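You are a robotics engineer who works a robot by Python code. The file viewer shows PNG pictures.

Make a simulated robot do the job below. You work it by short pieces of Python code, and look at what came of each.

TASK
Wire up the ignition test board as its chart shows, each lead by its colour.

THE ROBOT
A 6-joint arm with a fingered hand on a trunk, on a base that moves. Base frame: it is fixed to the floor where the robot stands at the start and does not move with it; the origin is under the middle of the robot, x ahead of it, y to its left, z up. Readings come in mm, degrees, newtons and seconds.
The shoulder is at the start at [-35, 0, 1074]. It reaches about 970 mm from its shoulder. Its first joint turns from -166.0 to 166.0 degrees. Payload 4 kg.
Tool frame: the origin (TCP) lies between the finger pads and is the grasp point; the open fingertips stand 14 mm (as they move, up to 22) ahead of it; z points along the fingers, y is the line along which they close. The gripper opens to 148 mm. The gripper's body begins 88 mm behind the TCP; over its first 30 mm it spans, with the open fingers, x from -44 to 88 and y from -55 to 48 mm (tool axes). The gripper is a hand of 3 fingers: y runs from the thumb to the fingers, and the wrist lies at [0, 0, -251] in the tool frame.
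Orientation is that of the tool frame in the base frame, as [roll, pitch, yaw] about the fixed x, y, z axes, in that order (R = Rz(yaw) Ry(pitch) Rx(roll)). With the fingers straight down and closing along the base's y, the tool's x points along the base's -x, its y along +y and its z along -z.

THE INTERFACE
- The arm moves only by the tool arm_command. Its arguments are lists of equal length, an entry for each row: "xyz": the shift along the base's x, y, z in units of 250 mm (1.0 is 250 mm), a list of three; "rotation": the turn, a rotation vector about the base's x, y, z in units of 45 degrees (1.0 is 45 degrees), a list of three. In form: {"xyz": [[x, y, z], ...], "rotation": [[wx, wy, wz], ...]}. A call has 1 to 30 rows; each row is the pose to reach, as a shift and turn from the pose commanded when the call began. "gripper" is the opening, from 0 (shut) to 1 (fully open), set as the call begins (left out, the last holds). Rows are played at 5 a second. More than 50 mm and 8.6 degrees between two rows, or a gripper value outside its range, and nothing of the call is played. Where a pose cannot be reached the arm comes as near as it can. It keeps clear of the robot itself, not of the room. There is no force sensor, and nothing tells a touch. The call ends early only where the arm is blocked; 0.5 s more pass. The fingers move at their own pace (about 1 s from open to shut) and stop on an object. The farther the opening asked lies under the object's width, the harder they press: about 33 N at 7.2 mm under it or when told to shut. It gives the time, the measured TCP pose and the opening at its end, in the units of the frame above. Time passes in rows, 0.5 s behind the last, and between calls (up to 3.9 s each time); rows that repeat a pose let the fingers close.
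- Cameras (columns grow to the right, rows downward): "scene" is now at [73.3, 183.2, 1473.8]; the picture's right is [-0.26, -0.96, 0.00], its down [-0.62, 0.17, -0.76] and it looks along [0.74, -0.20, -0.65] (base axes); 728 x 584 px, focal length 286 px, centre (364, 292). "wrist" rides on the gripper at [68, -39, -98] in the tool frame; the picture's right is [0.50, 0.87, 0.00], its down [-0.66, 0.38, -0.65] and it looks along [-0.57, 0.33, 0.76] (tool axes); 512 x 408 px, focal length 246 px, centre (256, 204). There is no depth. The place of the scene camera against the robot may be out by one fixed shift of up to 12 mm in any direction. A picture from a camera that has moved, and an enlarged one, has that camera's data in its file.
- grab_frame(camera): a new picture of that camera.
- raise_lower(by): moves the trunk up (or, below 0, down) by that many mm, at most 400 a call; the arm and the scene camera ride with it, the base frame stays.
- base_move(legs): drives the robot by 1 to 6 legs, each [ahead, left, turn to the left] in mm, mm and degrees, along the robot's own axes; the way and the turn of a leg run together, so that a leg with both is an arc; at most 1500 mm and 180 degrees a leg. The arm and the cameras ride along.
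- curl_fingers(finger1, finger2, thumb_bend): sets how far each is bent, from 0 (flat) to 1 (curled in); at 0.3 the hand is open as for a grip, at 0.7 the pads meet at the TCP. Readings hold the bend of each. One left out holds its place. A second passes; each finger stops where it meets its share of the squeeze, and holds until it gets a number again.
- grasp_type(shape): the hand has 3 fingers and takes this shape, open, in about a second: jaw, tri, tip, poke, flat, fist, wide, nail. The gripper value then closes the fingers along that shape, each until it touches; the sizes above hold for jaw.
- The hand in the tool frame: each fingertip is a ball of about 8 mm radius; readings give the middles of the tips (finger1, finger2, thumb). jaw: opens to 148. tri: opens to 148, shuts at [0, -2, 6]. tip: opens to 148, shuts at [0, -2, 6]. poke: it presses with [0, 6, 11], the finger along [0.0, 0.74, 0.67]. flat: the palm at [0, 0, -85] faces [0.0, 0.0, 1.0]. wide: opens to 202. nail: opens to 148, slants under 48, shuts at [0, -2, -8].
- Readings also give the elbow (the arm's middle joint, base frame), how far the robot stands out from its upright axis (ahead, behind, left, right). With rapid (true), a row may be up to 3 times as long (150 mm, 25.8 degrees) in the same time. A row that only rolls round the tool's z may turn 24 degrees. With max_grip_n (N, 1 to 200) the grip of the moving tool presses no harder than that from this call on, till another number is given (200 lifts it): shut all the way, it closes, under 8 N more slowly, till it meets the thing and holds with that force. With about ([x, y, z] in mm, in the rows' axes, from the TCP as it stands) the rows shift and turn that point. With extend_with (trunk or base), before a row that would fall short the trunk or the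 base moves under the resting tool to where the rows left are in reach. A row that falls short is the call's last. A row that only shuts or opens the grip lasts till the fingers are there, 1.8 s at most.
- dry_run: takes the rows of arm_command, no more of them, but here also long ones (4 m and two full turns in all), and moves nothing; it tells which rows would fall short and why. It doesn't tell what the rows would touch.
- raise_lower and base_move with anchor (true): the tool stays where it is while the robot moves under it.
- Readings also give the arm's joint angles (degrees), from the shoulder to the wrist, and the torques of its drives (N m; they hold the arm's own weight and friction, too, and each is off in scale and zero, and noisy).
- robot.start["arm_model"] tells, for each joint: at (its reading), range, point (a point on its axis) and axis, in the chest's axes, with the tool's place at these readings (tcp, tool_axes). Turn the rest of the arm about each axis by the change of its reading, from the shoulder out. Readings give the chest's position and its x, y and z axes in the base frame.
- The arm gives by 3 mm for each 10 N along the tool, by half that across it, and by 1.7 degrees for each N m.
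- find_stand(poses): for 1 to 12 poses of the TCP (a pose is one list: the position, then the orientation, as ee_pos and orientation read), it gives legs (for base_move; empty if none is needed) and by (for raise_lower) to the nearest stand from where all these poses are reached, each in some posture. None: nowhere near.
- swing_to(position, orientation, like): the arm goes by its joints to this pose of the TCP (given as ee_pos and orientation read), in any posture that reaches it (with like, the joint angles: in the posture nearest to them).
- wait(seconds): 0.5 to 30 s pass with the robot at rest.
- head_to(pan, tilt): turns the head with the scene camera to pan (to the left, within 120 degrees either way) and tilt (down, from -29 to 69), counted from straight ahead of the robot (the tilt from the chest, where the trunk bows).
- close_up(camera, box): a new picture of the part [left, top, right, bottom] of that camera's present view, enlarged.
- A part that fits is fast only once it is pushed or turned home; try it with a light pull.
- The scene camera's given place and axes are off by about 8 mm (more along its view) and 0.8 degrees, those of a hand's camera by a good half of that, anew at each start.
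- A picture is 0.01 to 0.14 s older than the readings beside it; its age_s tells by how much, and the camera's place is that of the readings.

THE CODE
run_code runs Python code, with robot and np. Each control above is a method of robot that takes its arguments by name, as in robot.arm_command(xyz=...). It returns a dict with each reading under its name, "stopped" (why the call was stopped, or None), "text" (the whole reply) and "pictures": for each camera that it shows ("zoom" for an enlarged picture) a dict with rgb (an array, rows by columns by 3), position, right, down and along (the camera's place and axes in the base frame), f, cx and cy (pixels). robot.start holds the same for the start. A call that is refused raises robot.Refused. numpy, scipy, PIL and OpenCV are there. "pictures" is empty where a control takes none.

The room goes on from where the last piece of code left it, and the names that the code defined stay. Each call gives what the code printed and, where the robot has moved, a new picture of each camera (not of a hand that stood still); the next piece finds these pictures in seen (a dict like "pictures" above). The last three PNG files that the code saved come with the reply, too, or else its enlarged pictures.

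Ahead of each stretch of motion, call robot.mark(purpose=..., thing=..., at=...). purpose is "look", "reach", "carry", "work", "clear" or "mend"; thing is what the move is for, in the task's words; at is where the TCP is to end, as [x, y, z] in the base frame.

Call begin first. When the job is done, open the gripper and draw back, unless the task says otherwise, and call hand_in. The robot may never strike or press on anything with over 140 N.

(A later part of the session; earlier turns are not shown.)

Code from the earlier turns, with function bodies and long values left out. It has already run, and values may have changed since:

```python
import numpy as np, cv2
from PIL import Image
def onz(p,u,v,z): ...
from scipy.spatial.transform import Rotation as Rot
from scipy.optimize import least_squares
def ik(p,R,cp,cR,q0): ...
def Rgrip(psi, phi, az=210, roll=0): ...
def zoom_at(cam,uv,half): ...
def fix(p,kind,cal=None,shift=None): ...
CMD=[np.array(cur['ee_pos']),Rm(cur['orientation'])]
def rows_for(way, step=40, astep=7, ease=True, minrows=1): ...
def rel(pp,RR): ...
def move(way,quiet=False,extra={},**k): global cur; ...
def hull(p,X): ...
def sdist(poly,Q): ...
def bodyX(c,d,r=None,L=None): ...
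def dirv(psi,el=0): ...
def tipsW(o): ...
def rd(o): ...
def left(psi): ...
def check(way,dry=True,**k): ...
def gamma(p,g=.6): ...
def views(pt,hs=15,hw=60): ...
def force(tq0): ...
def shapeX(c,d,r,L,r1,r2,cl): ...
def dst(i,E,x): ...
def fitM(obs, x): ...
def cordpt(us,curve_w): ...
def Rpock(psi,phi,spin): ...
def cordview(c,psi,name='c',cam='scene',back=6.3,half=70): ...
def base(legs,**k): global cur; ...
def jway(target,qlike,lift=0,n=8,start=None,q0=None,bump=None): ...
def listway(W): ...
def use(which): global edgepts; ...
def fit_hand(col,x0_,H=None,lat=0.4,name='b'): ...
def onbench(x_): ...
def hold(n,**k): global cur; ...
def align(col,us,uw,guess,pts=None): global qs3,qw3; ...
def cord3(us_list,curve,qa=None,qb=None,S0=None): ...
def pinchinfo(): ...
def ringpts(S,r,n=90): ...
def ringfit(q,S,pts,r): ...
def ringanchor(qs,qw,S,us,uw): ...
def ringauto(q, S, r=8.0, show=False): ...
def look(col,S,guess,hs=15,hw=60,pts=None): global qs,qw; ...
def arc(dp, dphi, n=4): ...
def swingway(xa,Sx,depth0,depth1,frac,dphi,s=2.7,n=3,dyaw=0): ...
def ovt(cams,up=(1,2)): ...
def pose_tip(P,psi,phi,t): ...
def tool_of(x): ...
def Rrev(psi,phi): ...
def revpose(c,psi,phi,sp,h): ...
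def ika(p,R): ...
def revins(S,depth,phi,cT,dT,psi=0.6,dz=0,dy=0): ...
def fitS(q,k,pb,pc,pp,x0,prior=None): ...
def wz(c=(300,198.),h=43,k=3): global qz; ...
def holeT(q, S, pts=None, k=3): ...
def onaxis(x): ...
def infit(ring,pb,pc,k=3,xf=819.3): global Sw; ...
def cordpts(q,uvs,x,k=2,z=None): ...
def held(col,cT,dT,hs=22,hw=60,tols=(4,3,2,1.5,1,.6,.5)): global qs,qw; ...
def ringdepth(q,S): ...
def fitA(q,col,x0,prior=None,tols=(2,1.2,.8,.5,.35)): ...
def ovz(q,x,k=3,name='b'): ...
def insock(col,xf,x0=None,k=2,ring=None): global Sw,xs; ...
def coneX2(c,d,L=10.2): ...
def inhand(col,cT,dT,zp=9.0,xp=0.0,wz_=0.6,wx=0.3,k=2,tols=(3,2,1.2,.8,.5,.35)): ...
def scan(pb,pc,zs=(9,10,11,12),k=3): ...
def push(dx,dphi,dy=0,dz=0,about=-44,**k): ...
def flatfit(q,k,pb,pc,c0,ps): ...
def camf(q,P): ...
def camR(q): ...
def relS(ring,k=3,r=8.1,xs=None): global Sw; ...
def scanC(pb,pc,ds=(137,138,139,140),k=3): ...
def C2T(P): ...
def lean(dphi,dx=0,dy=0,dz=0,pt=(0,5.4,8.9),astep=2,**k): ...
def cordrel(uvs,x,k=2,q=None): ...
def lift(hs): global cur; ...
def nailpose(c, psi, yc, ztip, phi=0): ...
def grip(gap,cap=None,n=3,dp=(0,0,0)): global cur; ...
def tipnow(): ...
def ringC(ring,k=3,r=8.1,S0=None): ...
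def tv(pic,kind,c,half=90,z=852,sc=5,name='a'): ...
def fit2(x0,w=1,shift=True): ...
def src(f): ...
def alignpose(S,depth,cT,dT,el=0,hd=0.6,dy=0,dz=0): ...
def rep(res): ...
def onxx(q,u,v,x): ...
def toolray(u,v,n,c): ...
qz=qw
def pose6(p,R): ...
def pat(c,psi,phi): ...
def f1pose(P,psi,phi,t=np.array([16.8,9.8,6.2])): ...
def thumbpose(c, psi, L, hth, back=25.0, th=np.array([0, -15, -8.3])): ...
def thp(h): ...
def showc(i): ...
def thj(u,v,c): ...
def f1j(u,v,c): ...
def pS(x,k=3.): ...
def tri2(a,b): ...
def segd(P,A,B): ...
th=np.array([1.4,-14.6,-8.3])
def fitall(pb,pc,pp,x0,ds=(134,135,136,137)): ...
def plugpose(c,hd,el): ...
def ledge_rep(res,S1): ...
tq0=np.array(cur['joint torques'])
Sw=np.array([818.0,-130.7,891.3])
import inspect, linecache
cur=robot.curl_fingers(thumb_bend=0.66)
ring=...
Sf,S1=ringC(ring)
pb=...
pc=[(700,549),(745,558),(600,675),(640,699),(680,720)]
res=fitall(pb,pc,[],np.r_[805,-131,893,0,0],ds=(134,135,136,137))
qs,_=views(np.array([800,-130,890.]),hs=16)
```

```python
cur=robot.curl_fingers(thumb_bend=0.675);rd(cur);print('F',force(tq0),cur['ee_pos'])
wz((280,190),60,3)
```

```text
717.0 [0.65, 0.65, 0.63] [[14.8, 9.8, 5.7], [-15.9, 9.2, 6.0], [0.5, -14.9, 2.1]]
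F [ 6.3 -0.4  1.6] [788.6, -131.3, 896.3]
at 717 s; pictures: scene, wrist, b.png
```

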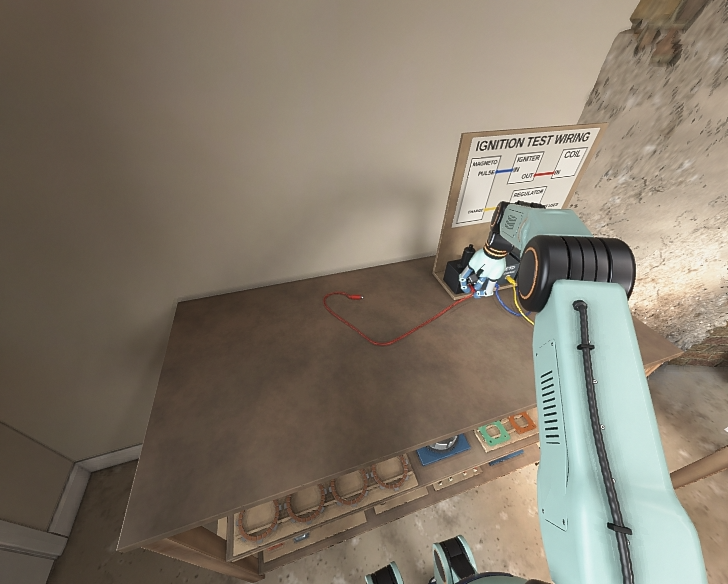

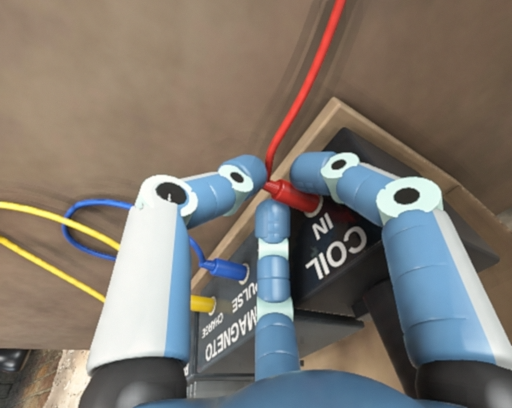

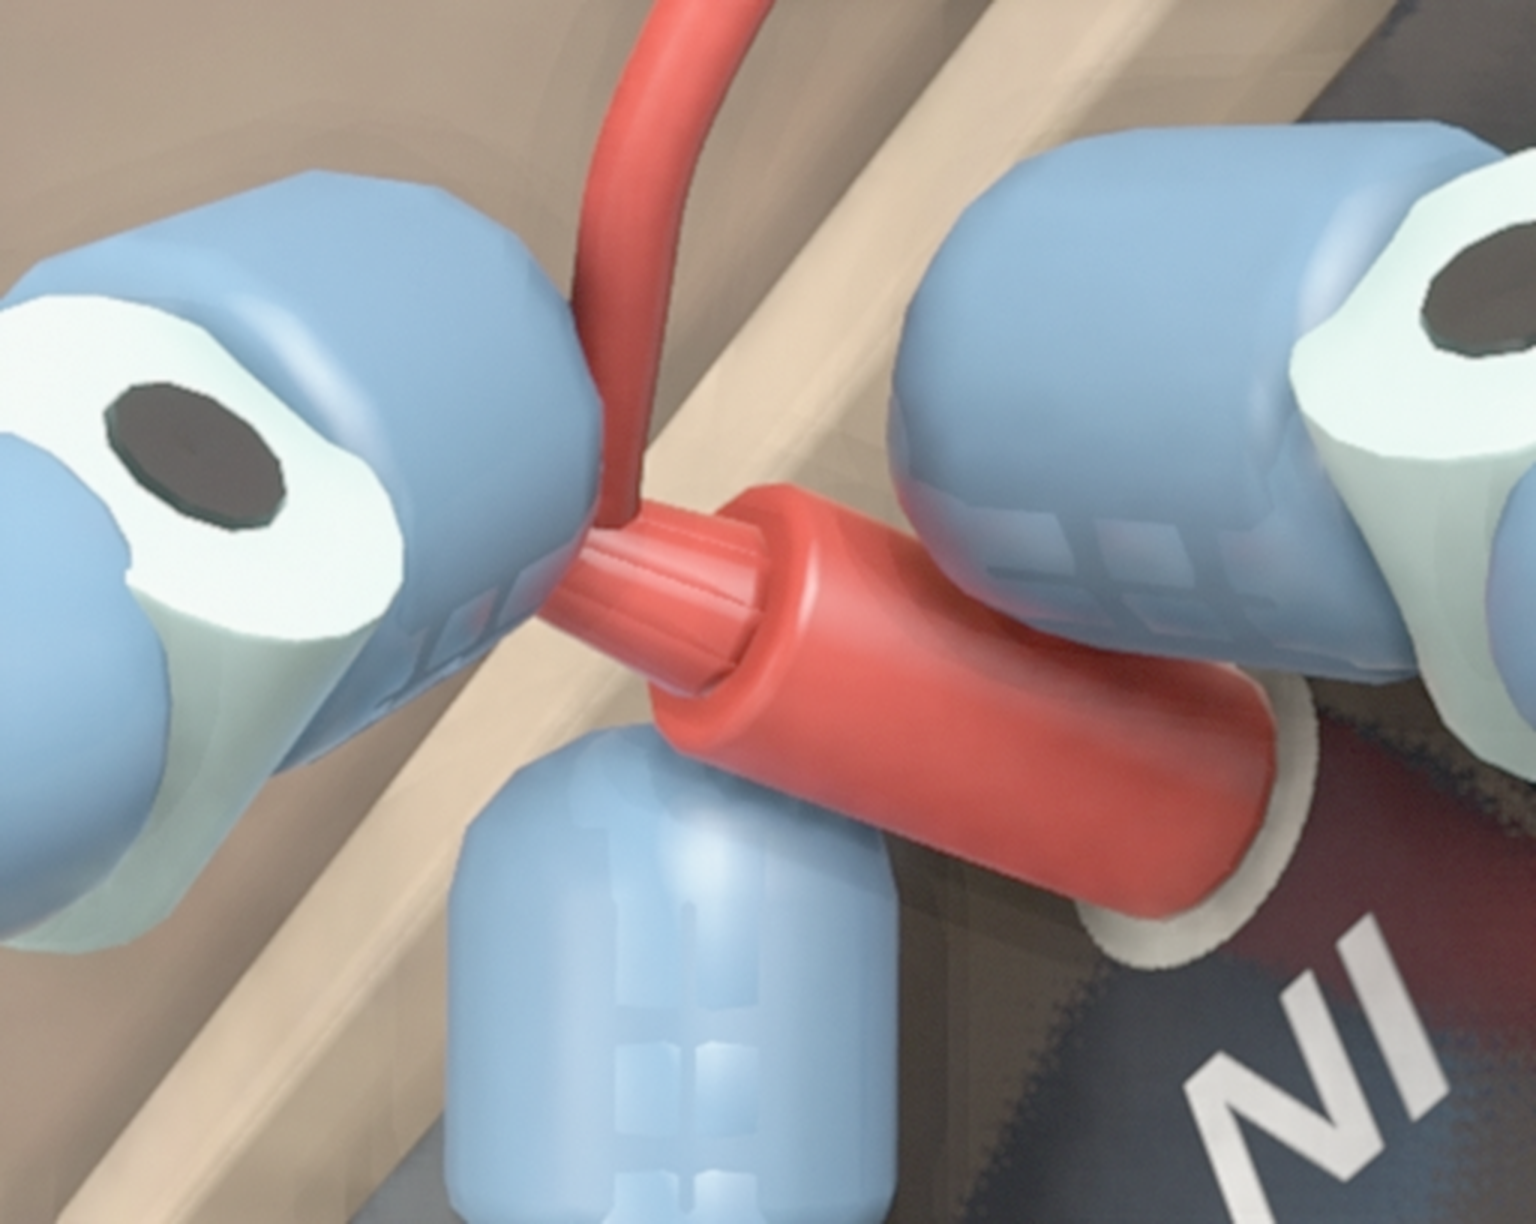

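```python
def jointfit(ring,pb,pc,S0,k=3,hd0=0.6):
    pr,pb_,pc_=[np.array(a,float).reshape(-1,2)/k for a in (ring,pb,pc)]
    def f(x):
        S=x[:3];d=dirv(x[4],x[5]);c=S+(x[3]-22.2)*d;sc=qz['f']/((S-qz['position'])@qz['along'])
        r=[sdist(hull(qz,ringpts(S,8.1,180)),pr)/sc,sdist(hull(qz,bodyX(c,d)),pb_)/sc]
        if len(pc_): r.append(sdist(hull(qz,coneX2(c,d)),pc_)/sc)
        return np.concatenate(r)
    s=least_squares(f,np.r_[S0,9,hd0,0],x_scale=[1,1,1,1,2,2]);print('S',s.x[:3].round(1),'depth',s.x[3].round(2),'hd/el',s.x[4:].round(1),'rms',np.sqrt((s.fun**2).mean()).round(3));return s.x
ring=[(1076,900),(1090,937),(1115,960),(1155,970),(1208,954),(1260,908),(1299,845),(1317,770),(1318,715),(1305,678)]
pb=[(722,508),(748,490),(780,483),(808,491),(890,528),(1235,668),(1262,690),(1274,720),(1277,752),(1268,808),(1240,868),(1202,905),(1165,920),(1135,917),(1050,887),(950,851),(850,815),(750,778),(678,751),(655,722),(650,685)]
pc=[(650,500),(700,512),(542,617),(590,646),(640,675)]
jointfit(ring,pb,pc,Sw)
Sf,S1=ringC(ring)
res=fitall(pb,pc,[],np.r_[805,-131,893,0,0],ds=())
for r_ in res: d=dirv(r_[3],r_[4]);print(r_[:3]+22.2*d-Sf)
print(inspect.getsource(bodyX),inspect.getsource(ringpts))
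```

```text
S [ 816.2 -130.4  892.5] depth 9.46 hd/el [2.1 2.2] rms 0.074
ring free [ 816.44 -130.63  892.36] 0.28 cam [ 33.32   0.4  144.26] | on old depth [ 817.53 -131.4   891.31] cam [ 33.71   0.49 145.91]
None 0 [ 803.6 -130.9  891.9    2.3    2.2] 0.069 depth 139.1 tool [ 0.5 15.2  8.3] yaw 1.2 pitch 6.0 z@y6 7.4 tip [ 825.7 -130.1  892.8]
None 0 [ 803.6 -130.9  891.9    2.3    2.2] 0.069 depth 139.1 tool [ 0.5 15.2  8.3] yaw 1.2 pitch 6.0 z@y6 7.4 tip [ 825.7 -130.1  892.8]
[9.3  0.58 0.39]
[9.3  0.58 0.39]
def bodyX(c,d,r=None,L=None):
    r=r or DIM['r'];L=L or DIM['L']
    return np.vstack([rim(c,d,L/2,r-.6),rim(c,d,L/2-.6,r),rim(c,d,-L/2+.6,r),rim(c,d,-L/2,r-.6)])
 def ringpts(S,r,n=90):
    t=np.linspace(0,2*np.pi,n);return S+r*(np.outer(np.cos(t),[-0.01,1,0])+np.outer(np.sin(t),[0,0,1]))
at 717 s; pictures: none, as the robot has not moved
```

```python
qs=fix(zoom_at('scene',np.array([345,303.]),30),'scene');Image.fromarray(gamma(qs)).resize((1456,1168),Image.LANCZOS).save('a.png')
qs2=fix(zoom_at('scene',np.array([400,315.]),95),'scene');Image.fromarray(gamma(qs2)).resize((1456,1168),Image.LANCZOS).save('b.png')
print(cur['text'][:1500])
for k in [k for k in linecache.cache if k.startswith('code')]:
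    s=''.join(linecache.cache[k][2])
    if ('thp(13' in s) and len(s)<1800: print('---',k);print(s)
```

```text
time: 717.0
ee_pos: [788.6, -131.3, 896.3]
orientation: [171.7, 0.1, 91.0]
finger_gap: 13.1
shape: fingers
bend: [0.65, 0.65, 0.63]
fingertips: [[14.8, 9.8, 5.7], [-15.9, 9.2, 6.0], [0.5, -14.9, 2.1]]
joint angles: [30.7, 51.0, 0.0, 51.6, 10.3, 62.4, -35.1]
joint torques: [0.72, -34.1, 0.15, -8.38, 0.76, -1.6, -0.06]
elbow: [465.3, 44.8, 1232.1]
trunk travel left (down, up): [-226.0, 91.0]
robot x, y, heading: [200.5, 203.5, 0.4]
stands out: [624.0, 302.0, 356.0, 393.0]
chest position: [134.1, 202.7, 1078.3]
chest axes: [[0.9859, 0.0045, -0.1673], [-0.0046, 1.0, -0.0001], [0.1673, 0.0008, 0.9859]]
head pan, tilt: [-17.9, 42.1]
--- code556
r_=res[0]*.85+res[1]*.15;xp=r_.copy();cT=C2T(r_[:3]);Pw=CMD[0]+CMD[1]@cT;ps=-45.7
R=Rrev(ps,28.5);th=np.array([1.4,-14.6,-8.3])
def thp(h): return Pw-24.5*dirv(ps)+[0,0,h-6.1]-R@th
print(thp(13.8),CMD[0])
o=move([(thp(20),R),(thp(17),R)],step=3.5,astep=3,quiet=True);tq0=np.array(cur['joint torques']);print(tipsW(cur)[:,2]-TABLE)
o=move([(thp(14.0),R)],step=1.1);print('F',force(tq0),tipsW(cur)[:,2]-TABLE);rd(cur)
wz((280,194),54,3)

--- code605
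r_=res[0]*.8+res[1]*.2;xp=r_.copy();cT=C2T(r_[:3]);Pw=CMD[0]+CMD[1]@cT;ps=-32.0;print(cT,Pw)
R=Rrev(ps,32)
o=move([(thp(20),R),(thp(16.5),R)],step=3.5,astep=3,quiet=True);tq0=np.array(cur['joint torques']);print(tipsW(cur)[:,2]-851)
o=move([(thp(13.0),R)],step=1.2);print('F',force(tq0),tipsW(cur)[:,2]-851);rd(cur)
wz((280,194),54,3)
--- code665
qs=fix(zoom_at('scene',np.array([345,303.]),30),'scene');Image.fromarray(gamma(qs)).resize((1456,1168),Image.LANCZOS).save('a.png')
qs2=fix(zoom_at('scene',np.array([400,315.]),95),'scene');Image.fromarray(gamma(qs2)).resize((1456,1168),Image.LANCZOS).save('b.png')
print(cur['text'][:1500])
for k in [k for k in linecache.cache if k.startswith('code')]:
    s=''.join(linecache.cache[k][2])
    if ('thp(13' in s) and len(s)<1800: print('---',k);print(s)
at 717 s; pictures: a.png, b.png
```

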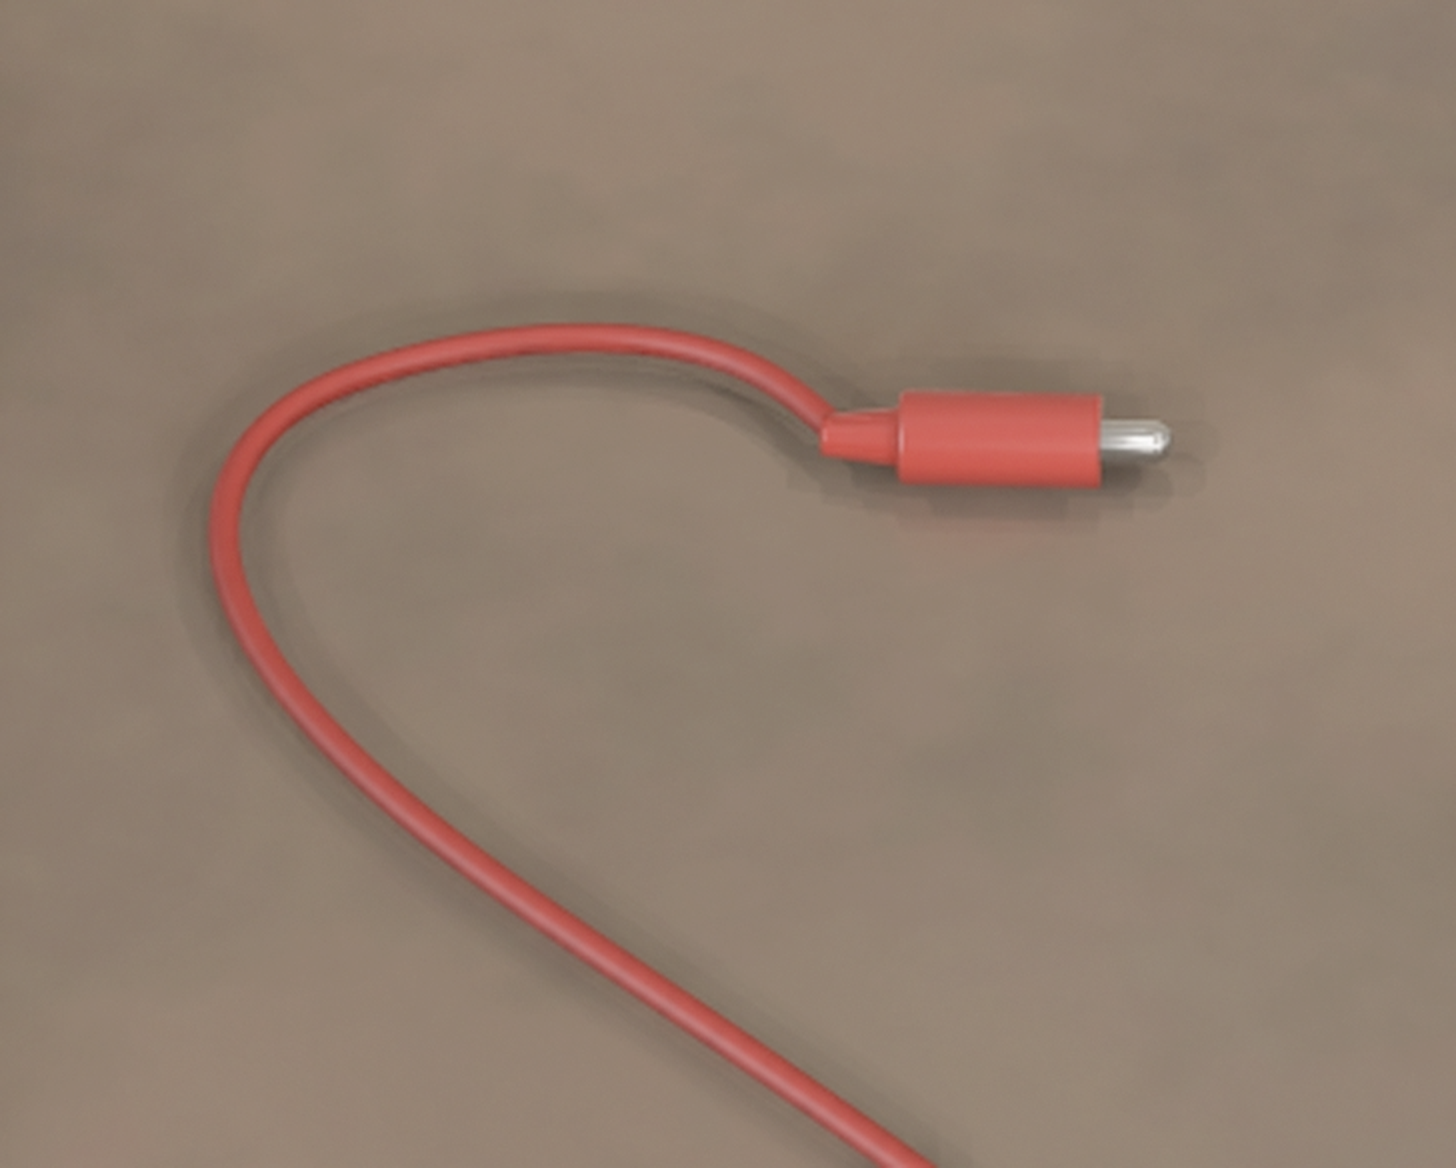

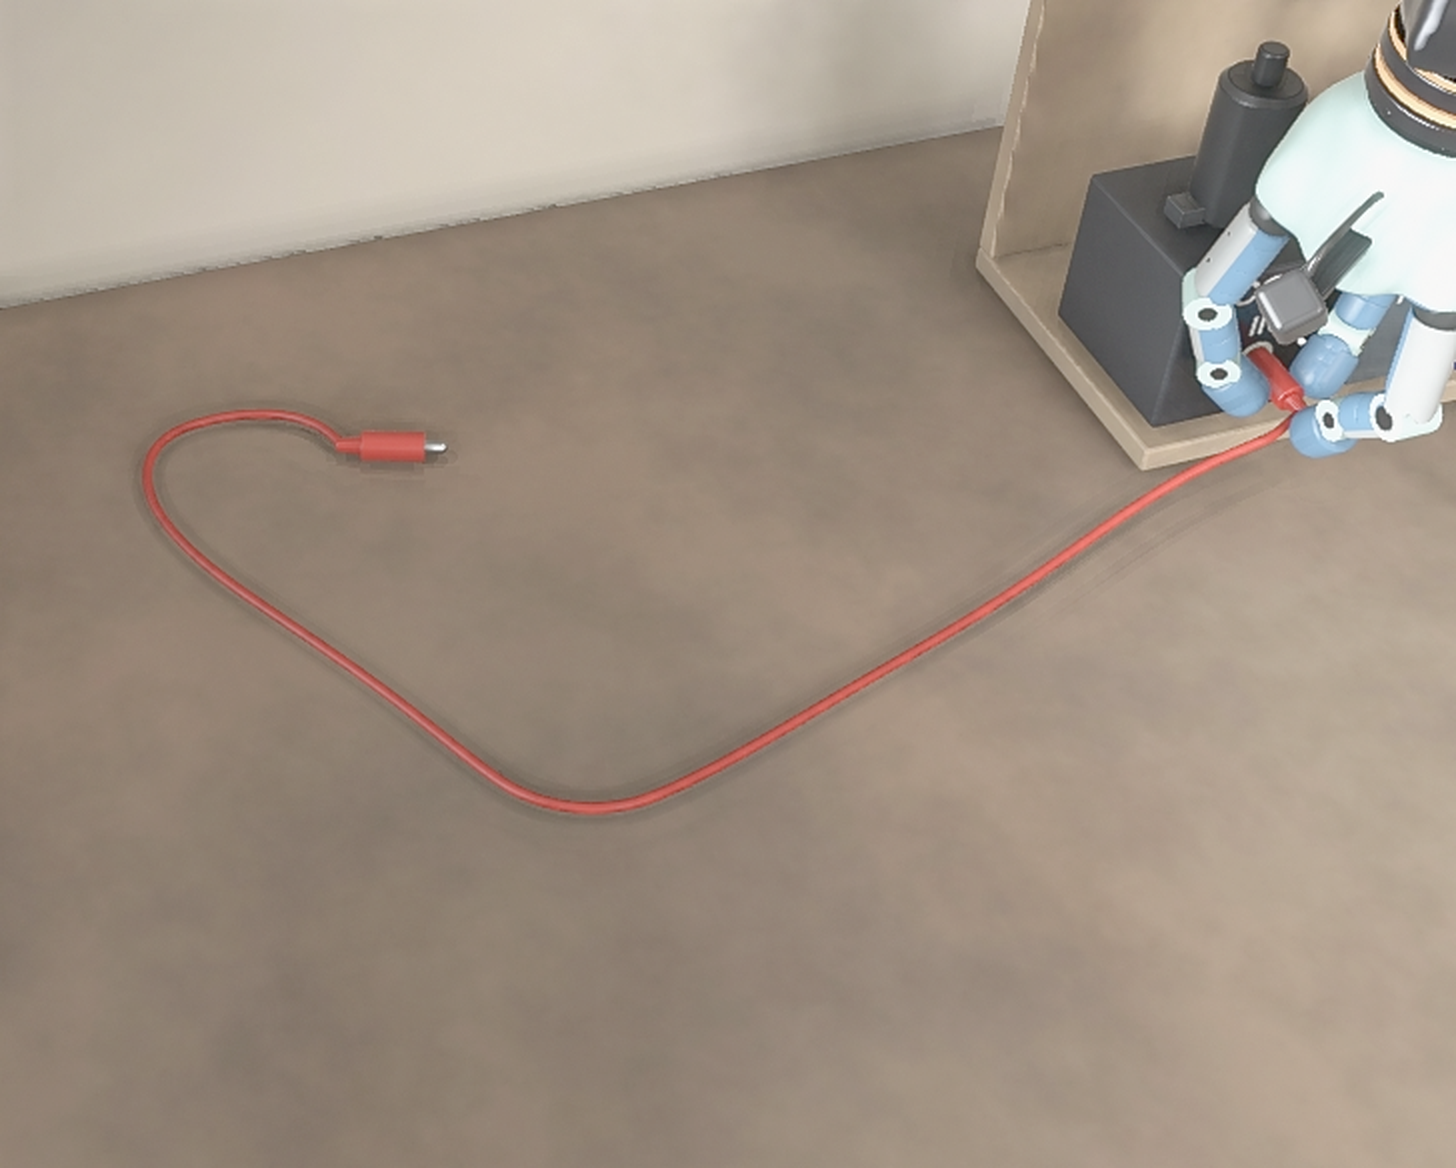

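```python
A0=onz(qs,822/2,435/2,857.5);A1=onz(qs,1171/2,439/2,857.5);Ac=onz(qs,1001.5/2,439.5/2,857.5)
print(A0,A1,Ac,np.linalg.norm(A1-A0),np.degrees(np.arctan2(*(A1-A0)[[1,0]])))
cord=[(335,440),(290,418),(240,414),(180,428),(148,470),(160,515),(220,578),(350,668),(500,778),(590,807),(700,775),(900,660),(1100,535),(1200,467),(1280,430)]
CP=np.array([onz(qs2,u/2,v/2,854) for u,v in cord]);print(CP[:,:2].round(0).tolist(),np.linalg.norm(np.diff(CP,axis=0),axis=1).sum())
am=robot.start['arm_model'];print(am)
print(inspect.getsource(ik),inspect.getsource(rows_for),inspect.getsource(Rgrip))
for psx in (-98,-85,-70):
    Rx_=Rrev(psx,30);p=Ac-24.5*dirv(psx)+[0,0,7]-Rx_@th
    x,r=rel(np.array([p]),Rot.from_matrix([Rx_]))
    print(psx,p,robot.dry_run(xyz=x,rotation=r)['text'][:500])
    print(robot.find_stand(poses=[list(map(float,p))+list(map(float,Rot.from_matrix(Rx_).as_euler('xyz',degrees=True)))])['text'][:300])
```

```text
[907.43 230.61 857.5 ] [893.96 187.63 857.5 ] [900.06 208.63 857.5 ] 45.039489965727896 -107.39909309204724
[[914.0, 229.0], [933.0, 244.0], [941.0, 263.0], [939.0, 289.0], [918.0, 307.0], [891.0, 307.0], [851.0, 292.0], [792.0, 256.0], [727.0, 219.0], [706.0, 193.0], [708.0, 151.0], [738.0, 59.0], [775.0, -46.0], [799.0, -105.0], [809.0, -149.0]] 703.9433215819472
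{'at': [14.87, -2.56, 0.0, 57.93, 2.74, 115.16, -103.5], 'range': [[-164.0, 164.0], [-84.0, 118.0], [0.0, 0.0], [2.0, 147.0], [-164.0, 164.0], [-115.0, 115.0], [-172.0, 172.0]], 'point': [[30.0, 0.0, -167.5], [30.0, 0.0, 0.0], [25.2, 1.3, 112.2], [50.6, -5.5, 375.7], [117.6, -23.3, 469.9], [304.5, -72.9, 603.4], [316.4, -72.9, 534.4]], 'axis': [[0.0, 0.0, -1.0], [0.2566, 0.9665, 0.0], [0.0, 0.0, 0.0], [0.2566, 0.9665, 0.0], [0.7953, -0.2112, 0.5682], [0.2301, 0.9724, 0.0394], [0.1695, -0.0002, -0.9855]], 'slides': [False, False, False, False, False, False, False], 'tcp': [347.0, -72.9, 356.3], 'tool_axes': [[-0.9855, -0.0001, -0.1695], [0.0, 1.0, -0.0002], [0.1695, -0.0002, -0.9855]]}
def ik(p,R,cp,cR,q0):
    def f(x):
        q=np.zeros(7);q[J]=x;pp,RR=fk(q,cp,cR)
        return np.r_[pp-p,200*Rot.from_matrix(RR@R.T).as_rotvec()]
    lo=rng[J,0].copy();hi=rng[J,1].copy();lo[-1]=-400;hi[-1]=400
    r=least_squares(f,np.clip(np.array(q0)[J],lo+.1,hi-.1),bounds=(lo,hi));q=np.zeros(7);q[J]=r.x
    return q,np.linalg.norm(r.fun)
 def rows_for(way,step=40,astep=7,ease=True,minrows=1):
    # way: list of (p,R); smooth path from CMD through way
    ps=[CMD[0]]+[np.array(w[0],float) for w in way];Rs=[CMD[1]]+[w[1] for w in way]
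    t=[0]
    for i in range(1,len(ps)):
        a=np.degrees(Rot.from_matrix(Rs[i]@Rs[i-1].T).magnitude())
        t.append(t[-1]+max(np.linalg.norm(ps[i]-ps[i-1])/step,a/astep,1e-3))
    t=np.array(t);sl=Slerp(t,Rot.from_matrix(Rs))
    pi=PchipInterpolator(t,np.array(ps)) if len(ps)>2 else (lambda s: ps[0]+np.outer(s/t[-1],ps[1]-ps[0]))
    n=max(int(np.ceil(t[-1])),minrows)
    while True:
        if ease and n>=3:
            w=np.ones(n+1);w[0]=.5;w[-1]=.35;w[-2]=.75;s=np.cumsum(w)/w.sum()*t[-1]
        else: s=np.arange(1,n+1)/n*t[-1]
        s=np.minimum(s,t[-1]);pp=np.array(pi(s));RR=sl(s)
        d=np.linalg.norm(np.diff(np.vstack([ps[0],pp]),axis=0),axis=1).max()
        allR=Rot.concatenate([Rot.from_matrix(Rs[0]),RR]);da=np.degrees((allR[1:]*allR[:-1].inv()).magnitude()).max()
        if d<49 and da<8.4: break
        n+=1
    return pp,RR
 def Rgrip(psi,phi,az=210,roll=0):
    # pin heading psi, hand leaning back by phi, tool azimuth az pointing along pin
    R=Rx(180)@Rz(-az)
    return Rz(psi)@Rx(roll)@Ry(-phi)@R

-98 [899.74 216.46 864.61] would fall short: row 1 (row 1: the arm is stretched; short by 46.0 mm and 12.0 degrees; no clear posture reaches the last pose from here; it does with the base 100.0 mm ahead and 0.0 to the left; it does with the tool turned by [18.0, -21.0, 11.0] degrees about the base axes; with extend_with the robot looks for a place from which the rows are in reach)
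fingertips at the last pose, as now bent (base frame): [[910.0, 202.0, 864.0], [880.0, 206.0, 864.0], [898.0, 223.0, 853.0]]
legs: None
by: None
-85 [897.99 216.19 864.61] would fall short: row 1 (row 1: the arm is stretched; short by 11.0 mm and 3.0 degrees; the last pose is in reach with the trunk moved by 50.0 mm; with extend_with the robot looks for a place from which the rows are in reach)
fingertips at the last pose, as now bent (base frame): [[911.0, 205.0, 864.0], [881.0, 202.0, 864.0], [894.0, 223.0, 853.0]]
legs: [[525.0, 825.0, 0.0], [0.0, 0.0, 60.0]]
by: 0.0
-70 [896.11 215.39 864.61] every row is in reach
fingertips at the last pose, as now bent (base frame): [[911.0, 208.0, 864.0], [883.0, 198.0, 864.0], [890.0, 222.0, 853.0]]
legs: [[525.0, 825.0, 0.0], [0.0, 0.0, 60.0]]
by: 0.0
at 717 s; pictures: scene, wrist
```

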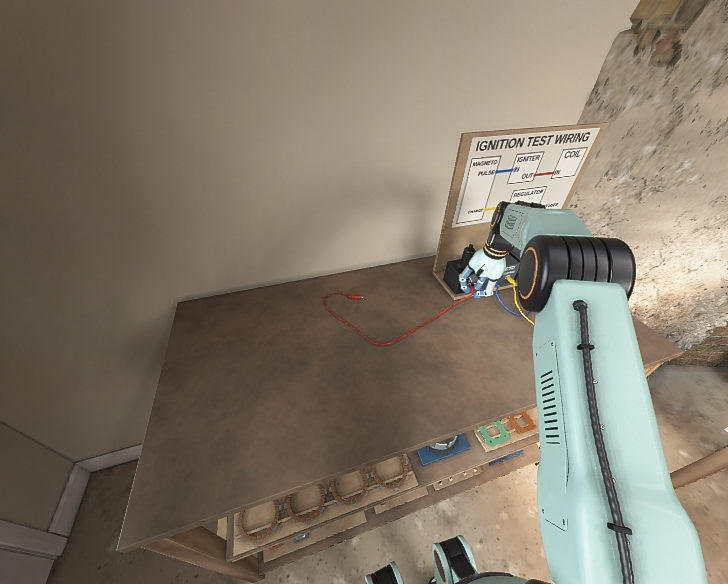

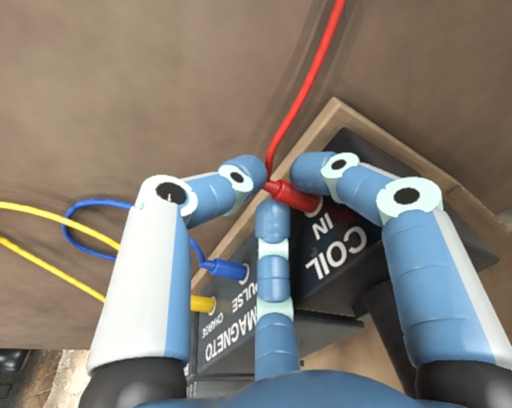

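```python
p0=CMD[0].copy();R0=CMD[1].copy()
clr=[(p0+[-8,0,0.5],R0),(p0+[-14,0,18],R0),(p0+[-26,4,50],R0)]
hA=-107.4;Rp=Rrev(-48,17)
f1T=np.array([17.6,10.5,5.7])
F1=Ac-11*dirv(hA)+17*left(hA);F1[2]=851+12.5
ph=F1-Rp@f1T+[0,0,36];print(F1,ph)
trav=[(np.array([770,-20,960.]),Rrev(-14,11)),(np.array([835,140,945.]),Rrev(-36,15)),(ph,Rp)]
qs_=check(clr+trav+[(ph-[0,0,36],Rp)])
print(qs_[::3].round(0))
```

```text
[919.57 214.04 863.5 ] [898.65 210.97 901.88]
14 rows; first 14 : every row is in reach
q min [ -5.  30.  46. -17.  48. -36.   0.] max [32. 55. 80. 11. 64. 61.  0.] end [ -5.  55.  48. -17.  59.  61.   0.] maxstep 11.506395988623986
[[ 31.  49.  54.  11.  62. -36.   0.]
 [ 26.  35.  71.   8.  55. -20.   0.]
 [ 13.  30.  80.  -1.  48.  13.   0.]
 [  0.  39.  67. -12.  53.  44.   0.]
 [ -5.  54.  47. -17.  60.  60.   0.]]
at 717 s; pictures: scene, wrist
```

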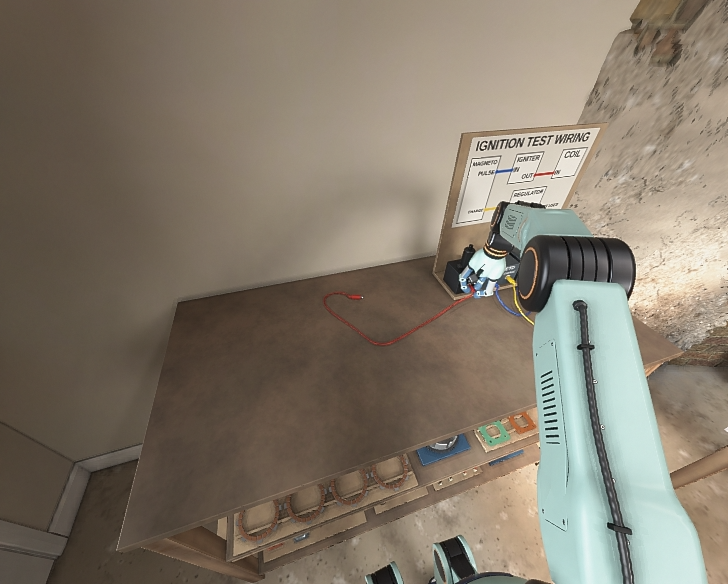

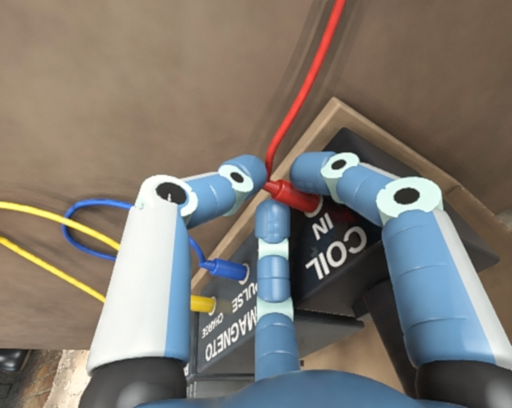

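```python
robot.mark(purpose='clear',thing='red plug in COIL IN',at=[float(a) for a in clr[-1][0]])
o=move(clr,step=9);print('F',force(tq0));rd(cur)
qs,qw=views(np.array([803,-130,891.]),hs=16,hw=60);Image.fromarray(gamma(qs)).save('a.png');Image.fromarray(gamma(qw)).resize((1024,816),Image.LANCZOS).save('b.png')
```

```text
t 719.3 pos [764.6, -126.9, 947.5] err [-3.88 -1.23  0.78] aerr [-0.2  -0.01 -0.15] 
 q [32.0, 43.0, 0.0, 58.8, 10.6, 63.0, -36.3] tips [[14.8, 9.8, 5.7], [-15.9, 9.2, 6.0], [0.2, -1.7, 2.8]] [0.65, 0.65, 0.72] base [200.5, 203.5, 0.4] chest [134.4, 204.1, 1079.4]
F [ 0.1 -0.7 -1.6]
719.3 [0.65, 0.65, 0.72] [[14.8, 9.8, 5.7], [-15.9, 9.2, 6.0], [0.2, -1.7, 2.8]]
at 719 s; pictures: scene, wrist, a.png, b.png
```

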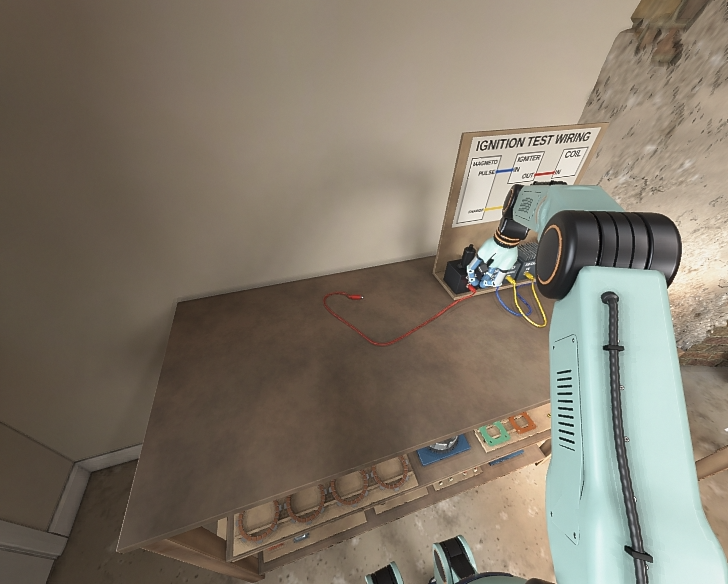

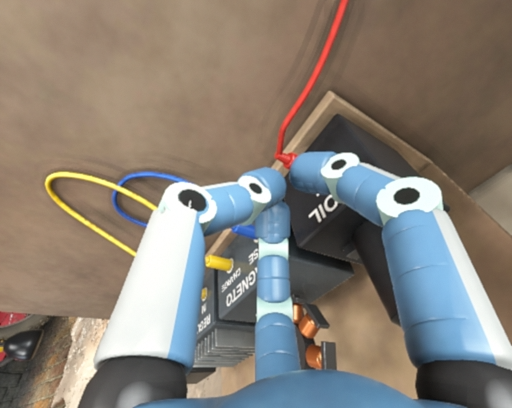

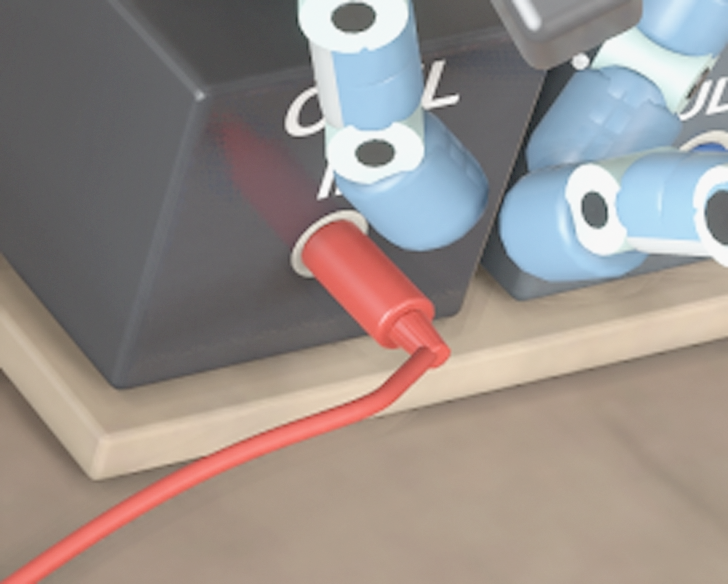

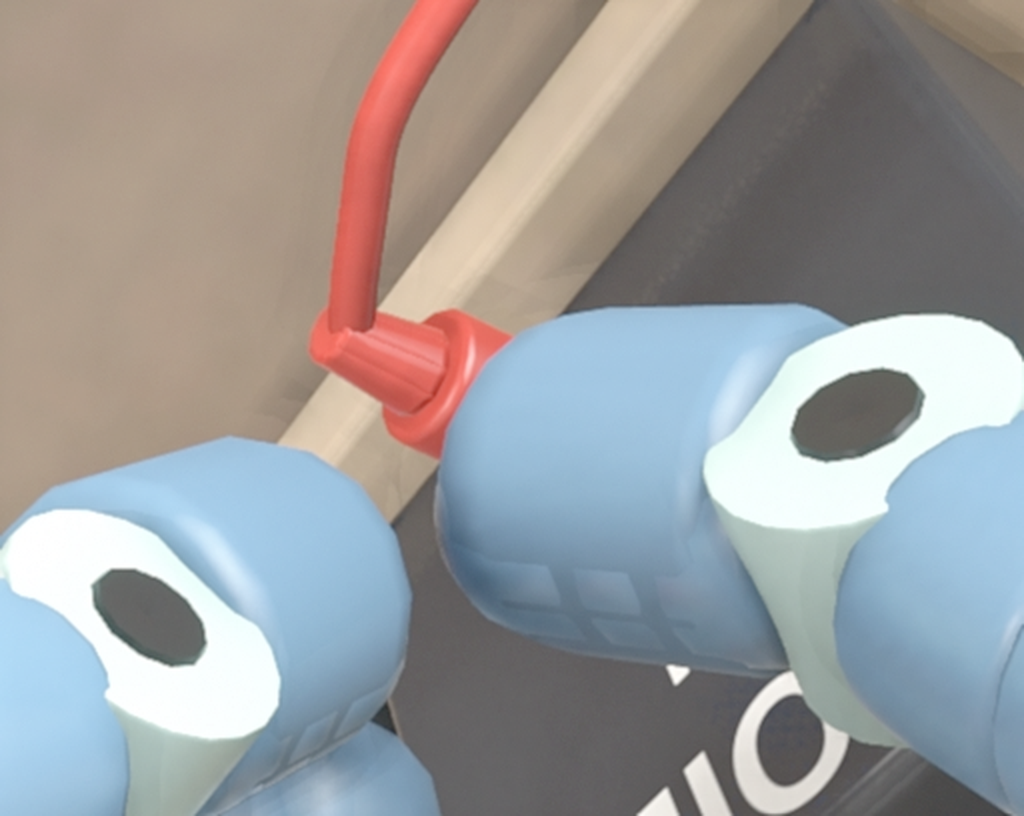

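```python
robot.mark(purpose='reach',thing='free plug of the red lead',at=[float(a) for a in ph-[0,0,36]])
o=move(trav,step=40,extra=dict(gripper=14/148));rd(cur)
cur=robot.curl_fingers(finger1=0.645);rd(cur);print(tipsW(cur))
tq0=np.array(cur['joint torques'])
qs,qw=views(Ac,hs=20,hw=60);Image.fromarray(gamma(qs)).save('a.png');qz=qw;Image.fromarray(gamma(qz)).resize((1536,1224),Image.LANCZOS).save('b.png')
```

```text
t 721.9 pos [893.8, 208.3, 901.4] err [-4.85 -2.67 -0.48] aerr [ 0.01  0.14 -0.1 ] 
 q [-4.9, 51.4, 0.0, 48.6, -16.4, 61.1, 59.9] tips [[13.2, 6.7, -7.3], [-13.3, 6.6, -7.7], [-0.3, -15.5, -7.9]] [0.72, 0.72, 0.6] base [200.5, 203.5, 0.4] chest [134.3, 204.0, 1079.4]
721.9 [0.72, 0.72, 0.6] [[13.2, 6.7, -7.3], [-13.3, 6.6, -7.7], [-0.3, -15.5, -7.9]]
723.0 [0.64, 0.72, 0.6] [[15.4, 8.6, 4.6], [-13.3, 6.6, -7.7], [-0.3, -15.5, -7.9]]
[[912.05 211.6  899.4 ]
 [887.04 196.47 910.59]
 [882.52 220.93 904.35]]
at 723 s; pictures: scene, wrist, a.png, b.png
```

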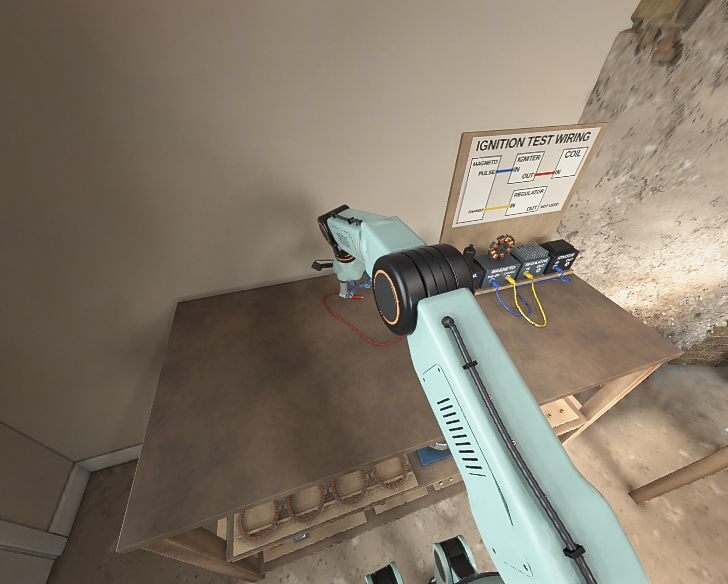

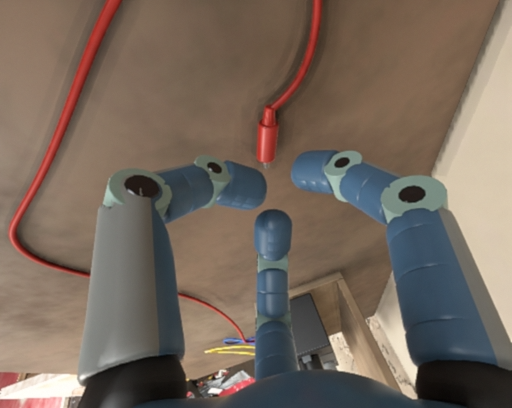

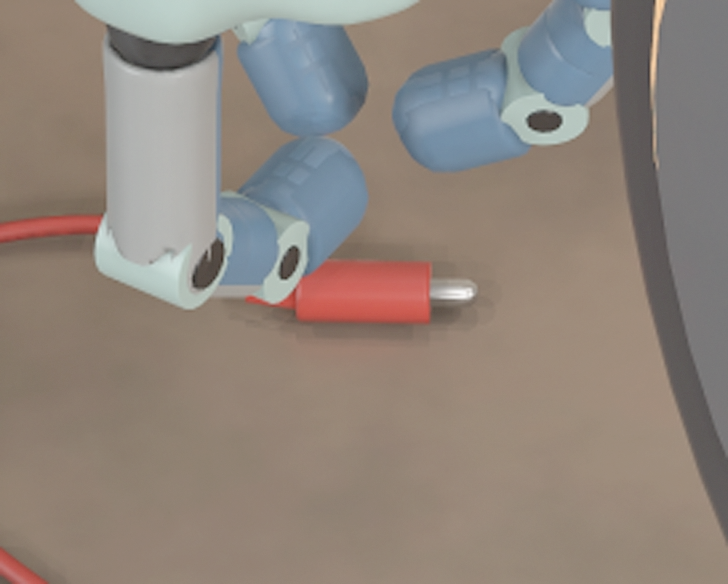

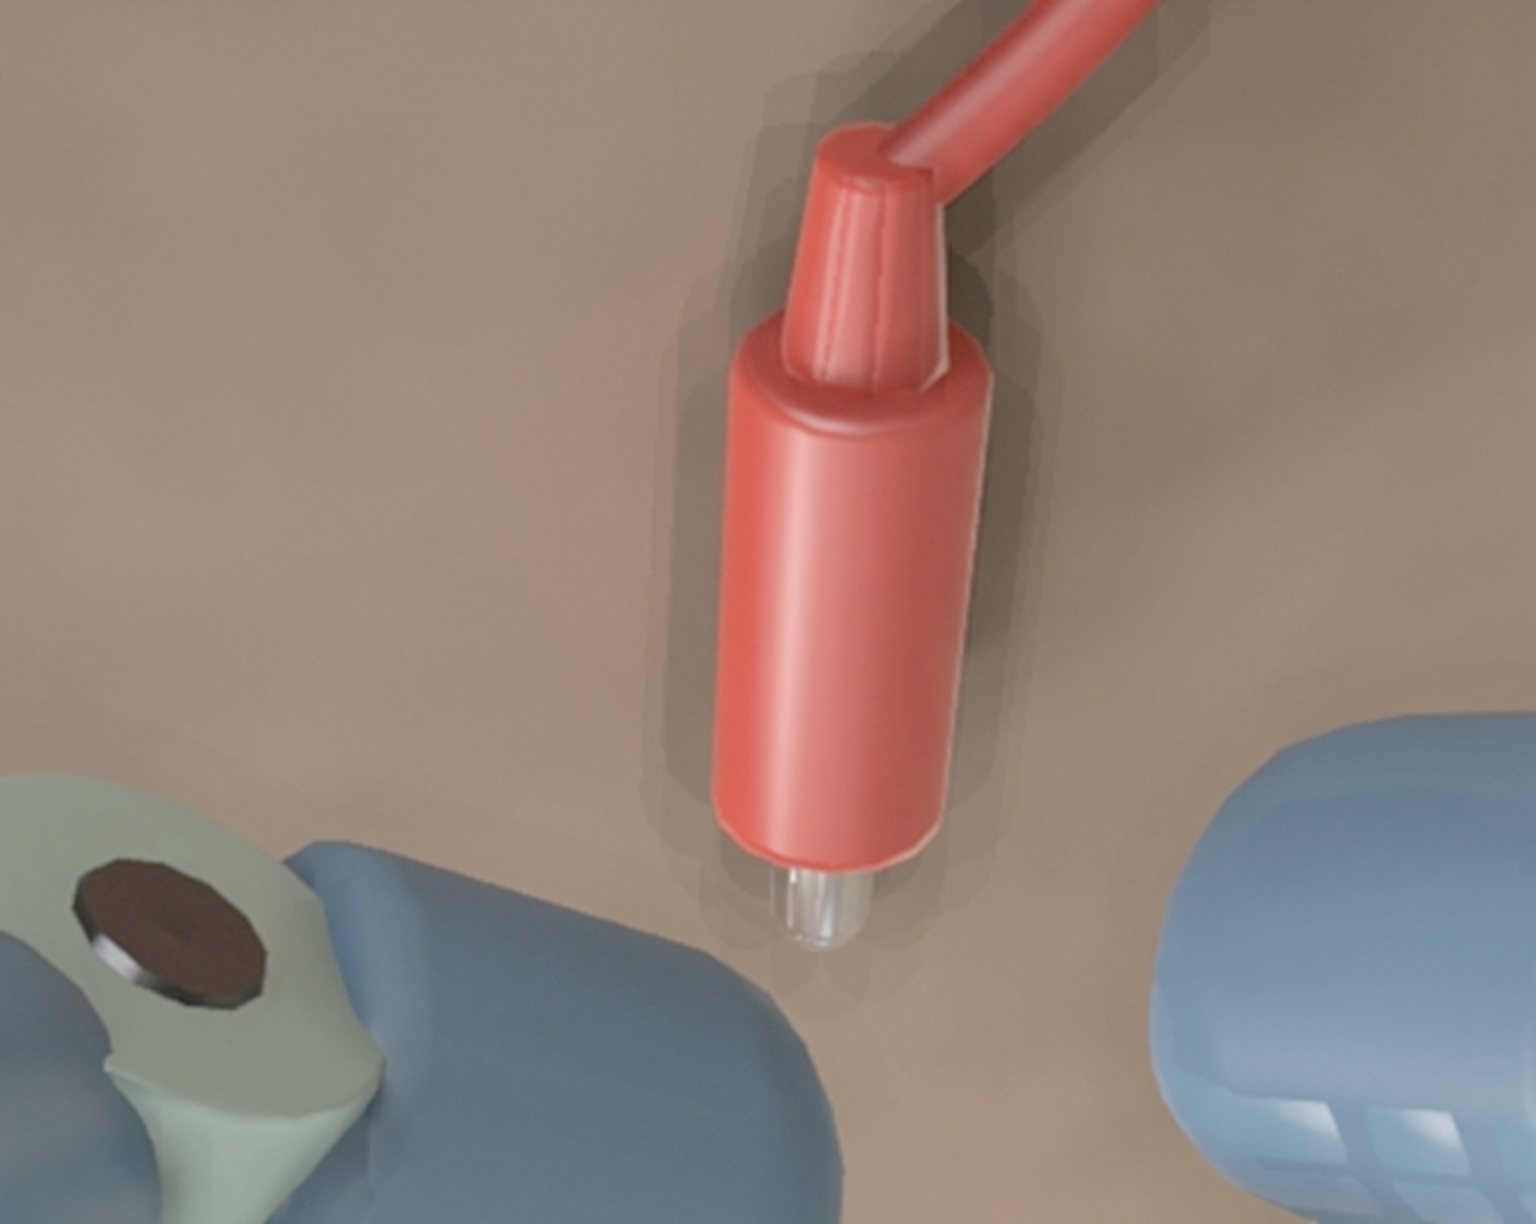

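```python
pb=[(770,318),(742,342),(730,375),(725,500),(720,640),(714,790),(720,828),(750,853),(790,868),(835,874),(880,869),(920,854),(943,822),(958,700),(972,580),(986,450),(993,380),(982,345),(960,323)]
pc=[(818,150),(832,131),(865,123),(806,220),(793,290),(944,230),(947,300)]
pp=[(773,900),(782,932),(820,951),(855,937),(871,900)]
res=fitall(pb,pc,pp,np.r_[897,207,857,-107,0],ds=())
def flatfit(pb,pc,pp,x0,z=None):
    pr=(lambda x:[x[4]*0.5]) if z is None else (lambda x:[x[4]*0.5,(x[2]-z)*2])
    x,fu=fitS(qz,3,pb,pc,pp,x0,prior=pr);T=C2T(x[:3]);print('flat',x.round(1),np.sqrt((fu**2).mean()).round(3),'tool',T.round(1),'CMD frame',(CMD[0]+CMD[1]@T).round(1));return x,CMD[0]+CMD[1]@T
x1,P1=flatfit(pb,pc,pp,res[0]);x2,P2=flatfit(pb,pc,pp,res[0],857.6)
print('f1 CMD frame',CMD[0]+CMD[1]@(np.array(cur['fingertips'][0])+[1.3,0,0]))
```

```text
None 5 [ 903.7  209.   859.3 -108.2   -0.2] 0.179 depth 155.2 tool [ 7.  -6.4 43.8] yaw -61.4 pitch 8.4 z@y6 47.6 tip [896.8 187.9 859.3]
None 0 [ 903.7  209.2  859.5 -107.9   -0.9] 0.095 depth 155.0 tool [ 7.1 -6.5 43.5] yaw -61.4 pitch 9.2 z@y6 47.8 tip [896.9 188.1 859.2]
flat [ 903.8  208.9  859.2 -108.2   -0. ] 0.176 tool [ 7.  -6.4 43.9] CMD frame [908.4 210.6 858. ]
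flat [ 903.9  207.8  857.7 -108.5    0.6] 0.206 tool [ 6.3 -5.9 45.7] CMD frame [908.5 209.4 856.5]
f1 CMD frame [917.47 215.03 900.  ]
at 723 s; pictures: none, as the robot has not moved
```

```python
Pw=np.array([908.4,210.2,857.]);hA=-108.3;BZ=850.9
f1T=np.array(cur['fingertips'][0])+[1.3,0,0]
def f1pose(F,h,R_=None):
    R_=Rp if R_ is None else R_
    return (np.r_[F[:2],BZ+h]-R_@f1T,R_)
Fa=Pw-10.5*dirv(hA)+18*left(hA)
C0=Pw+6*dirv(hA)
def arcF(a): return C0-(16.5-0.06*a)*dirv(hA+a)+12.5*left(hA+a)
robot.mark(purpose='reach',thing='free plug of the red lead',at=[float(a) for a in f1pose(Fa,13.3)[0]])
o=move([f1pose(Fa,32),f1pose(Fa,20),f1pose(Fa,13.3)],step=7,quiet=True);print('F',force(tq0),tipsW(cur)-[0,0,851.5])
robot.mark(purpose='work',thing='free plug of the red lead: turn it into reach',at=[float(a) for a in f1pose(arcF(42),13.3)[0]])
o=move([f1pose(arcF(a),13.3) for a in (0,14,28,42)],step=3.5,quiet=True);print('F',force(tq0),tipsW(cur)-[0,0,851.5]);rd(cur)
wz((280,190),70,3)
```

```text
F [-0.4 -0.4  0.2] [[926.18 211.24  10.87]
 [900.14 196.67  23.29]
 [895.62 221.13  17.05]]
F [-0.5 -0.2 -1. ] [[910.08 219.41  11.09]
 [882.84 204.67  22.99]
 [878.32 229.13  16.75]]
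726.7 [0.64, 0.72, 0.6] [[16.8, 10.1, 5.8], [-13.3, 6.6, -7.7], [-0.3, -15.5, -7.9]]
at 727 s; pictures: scene, wrist, b.png
```

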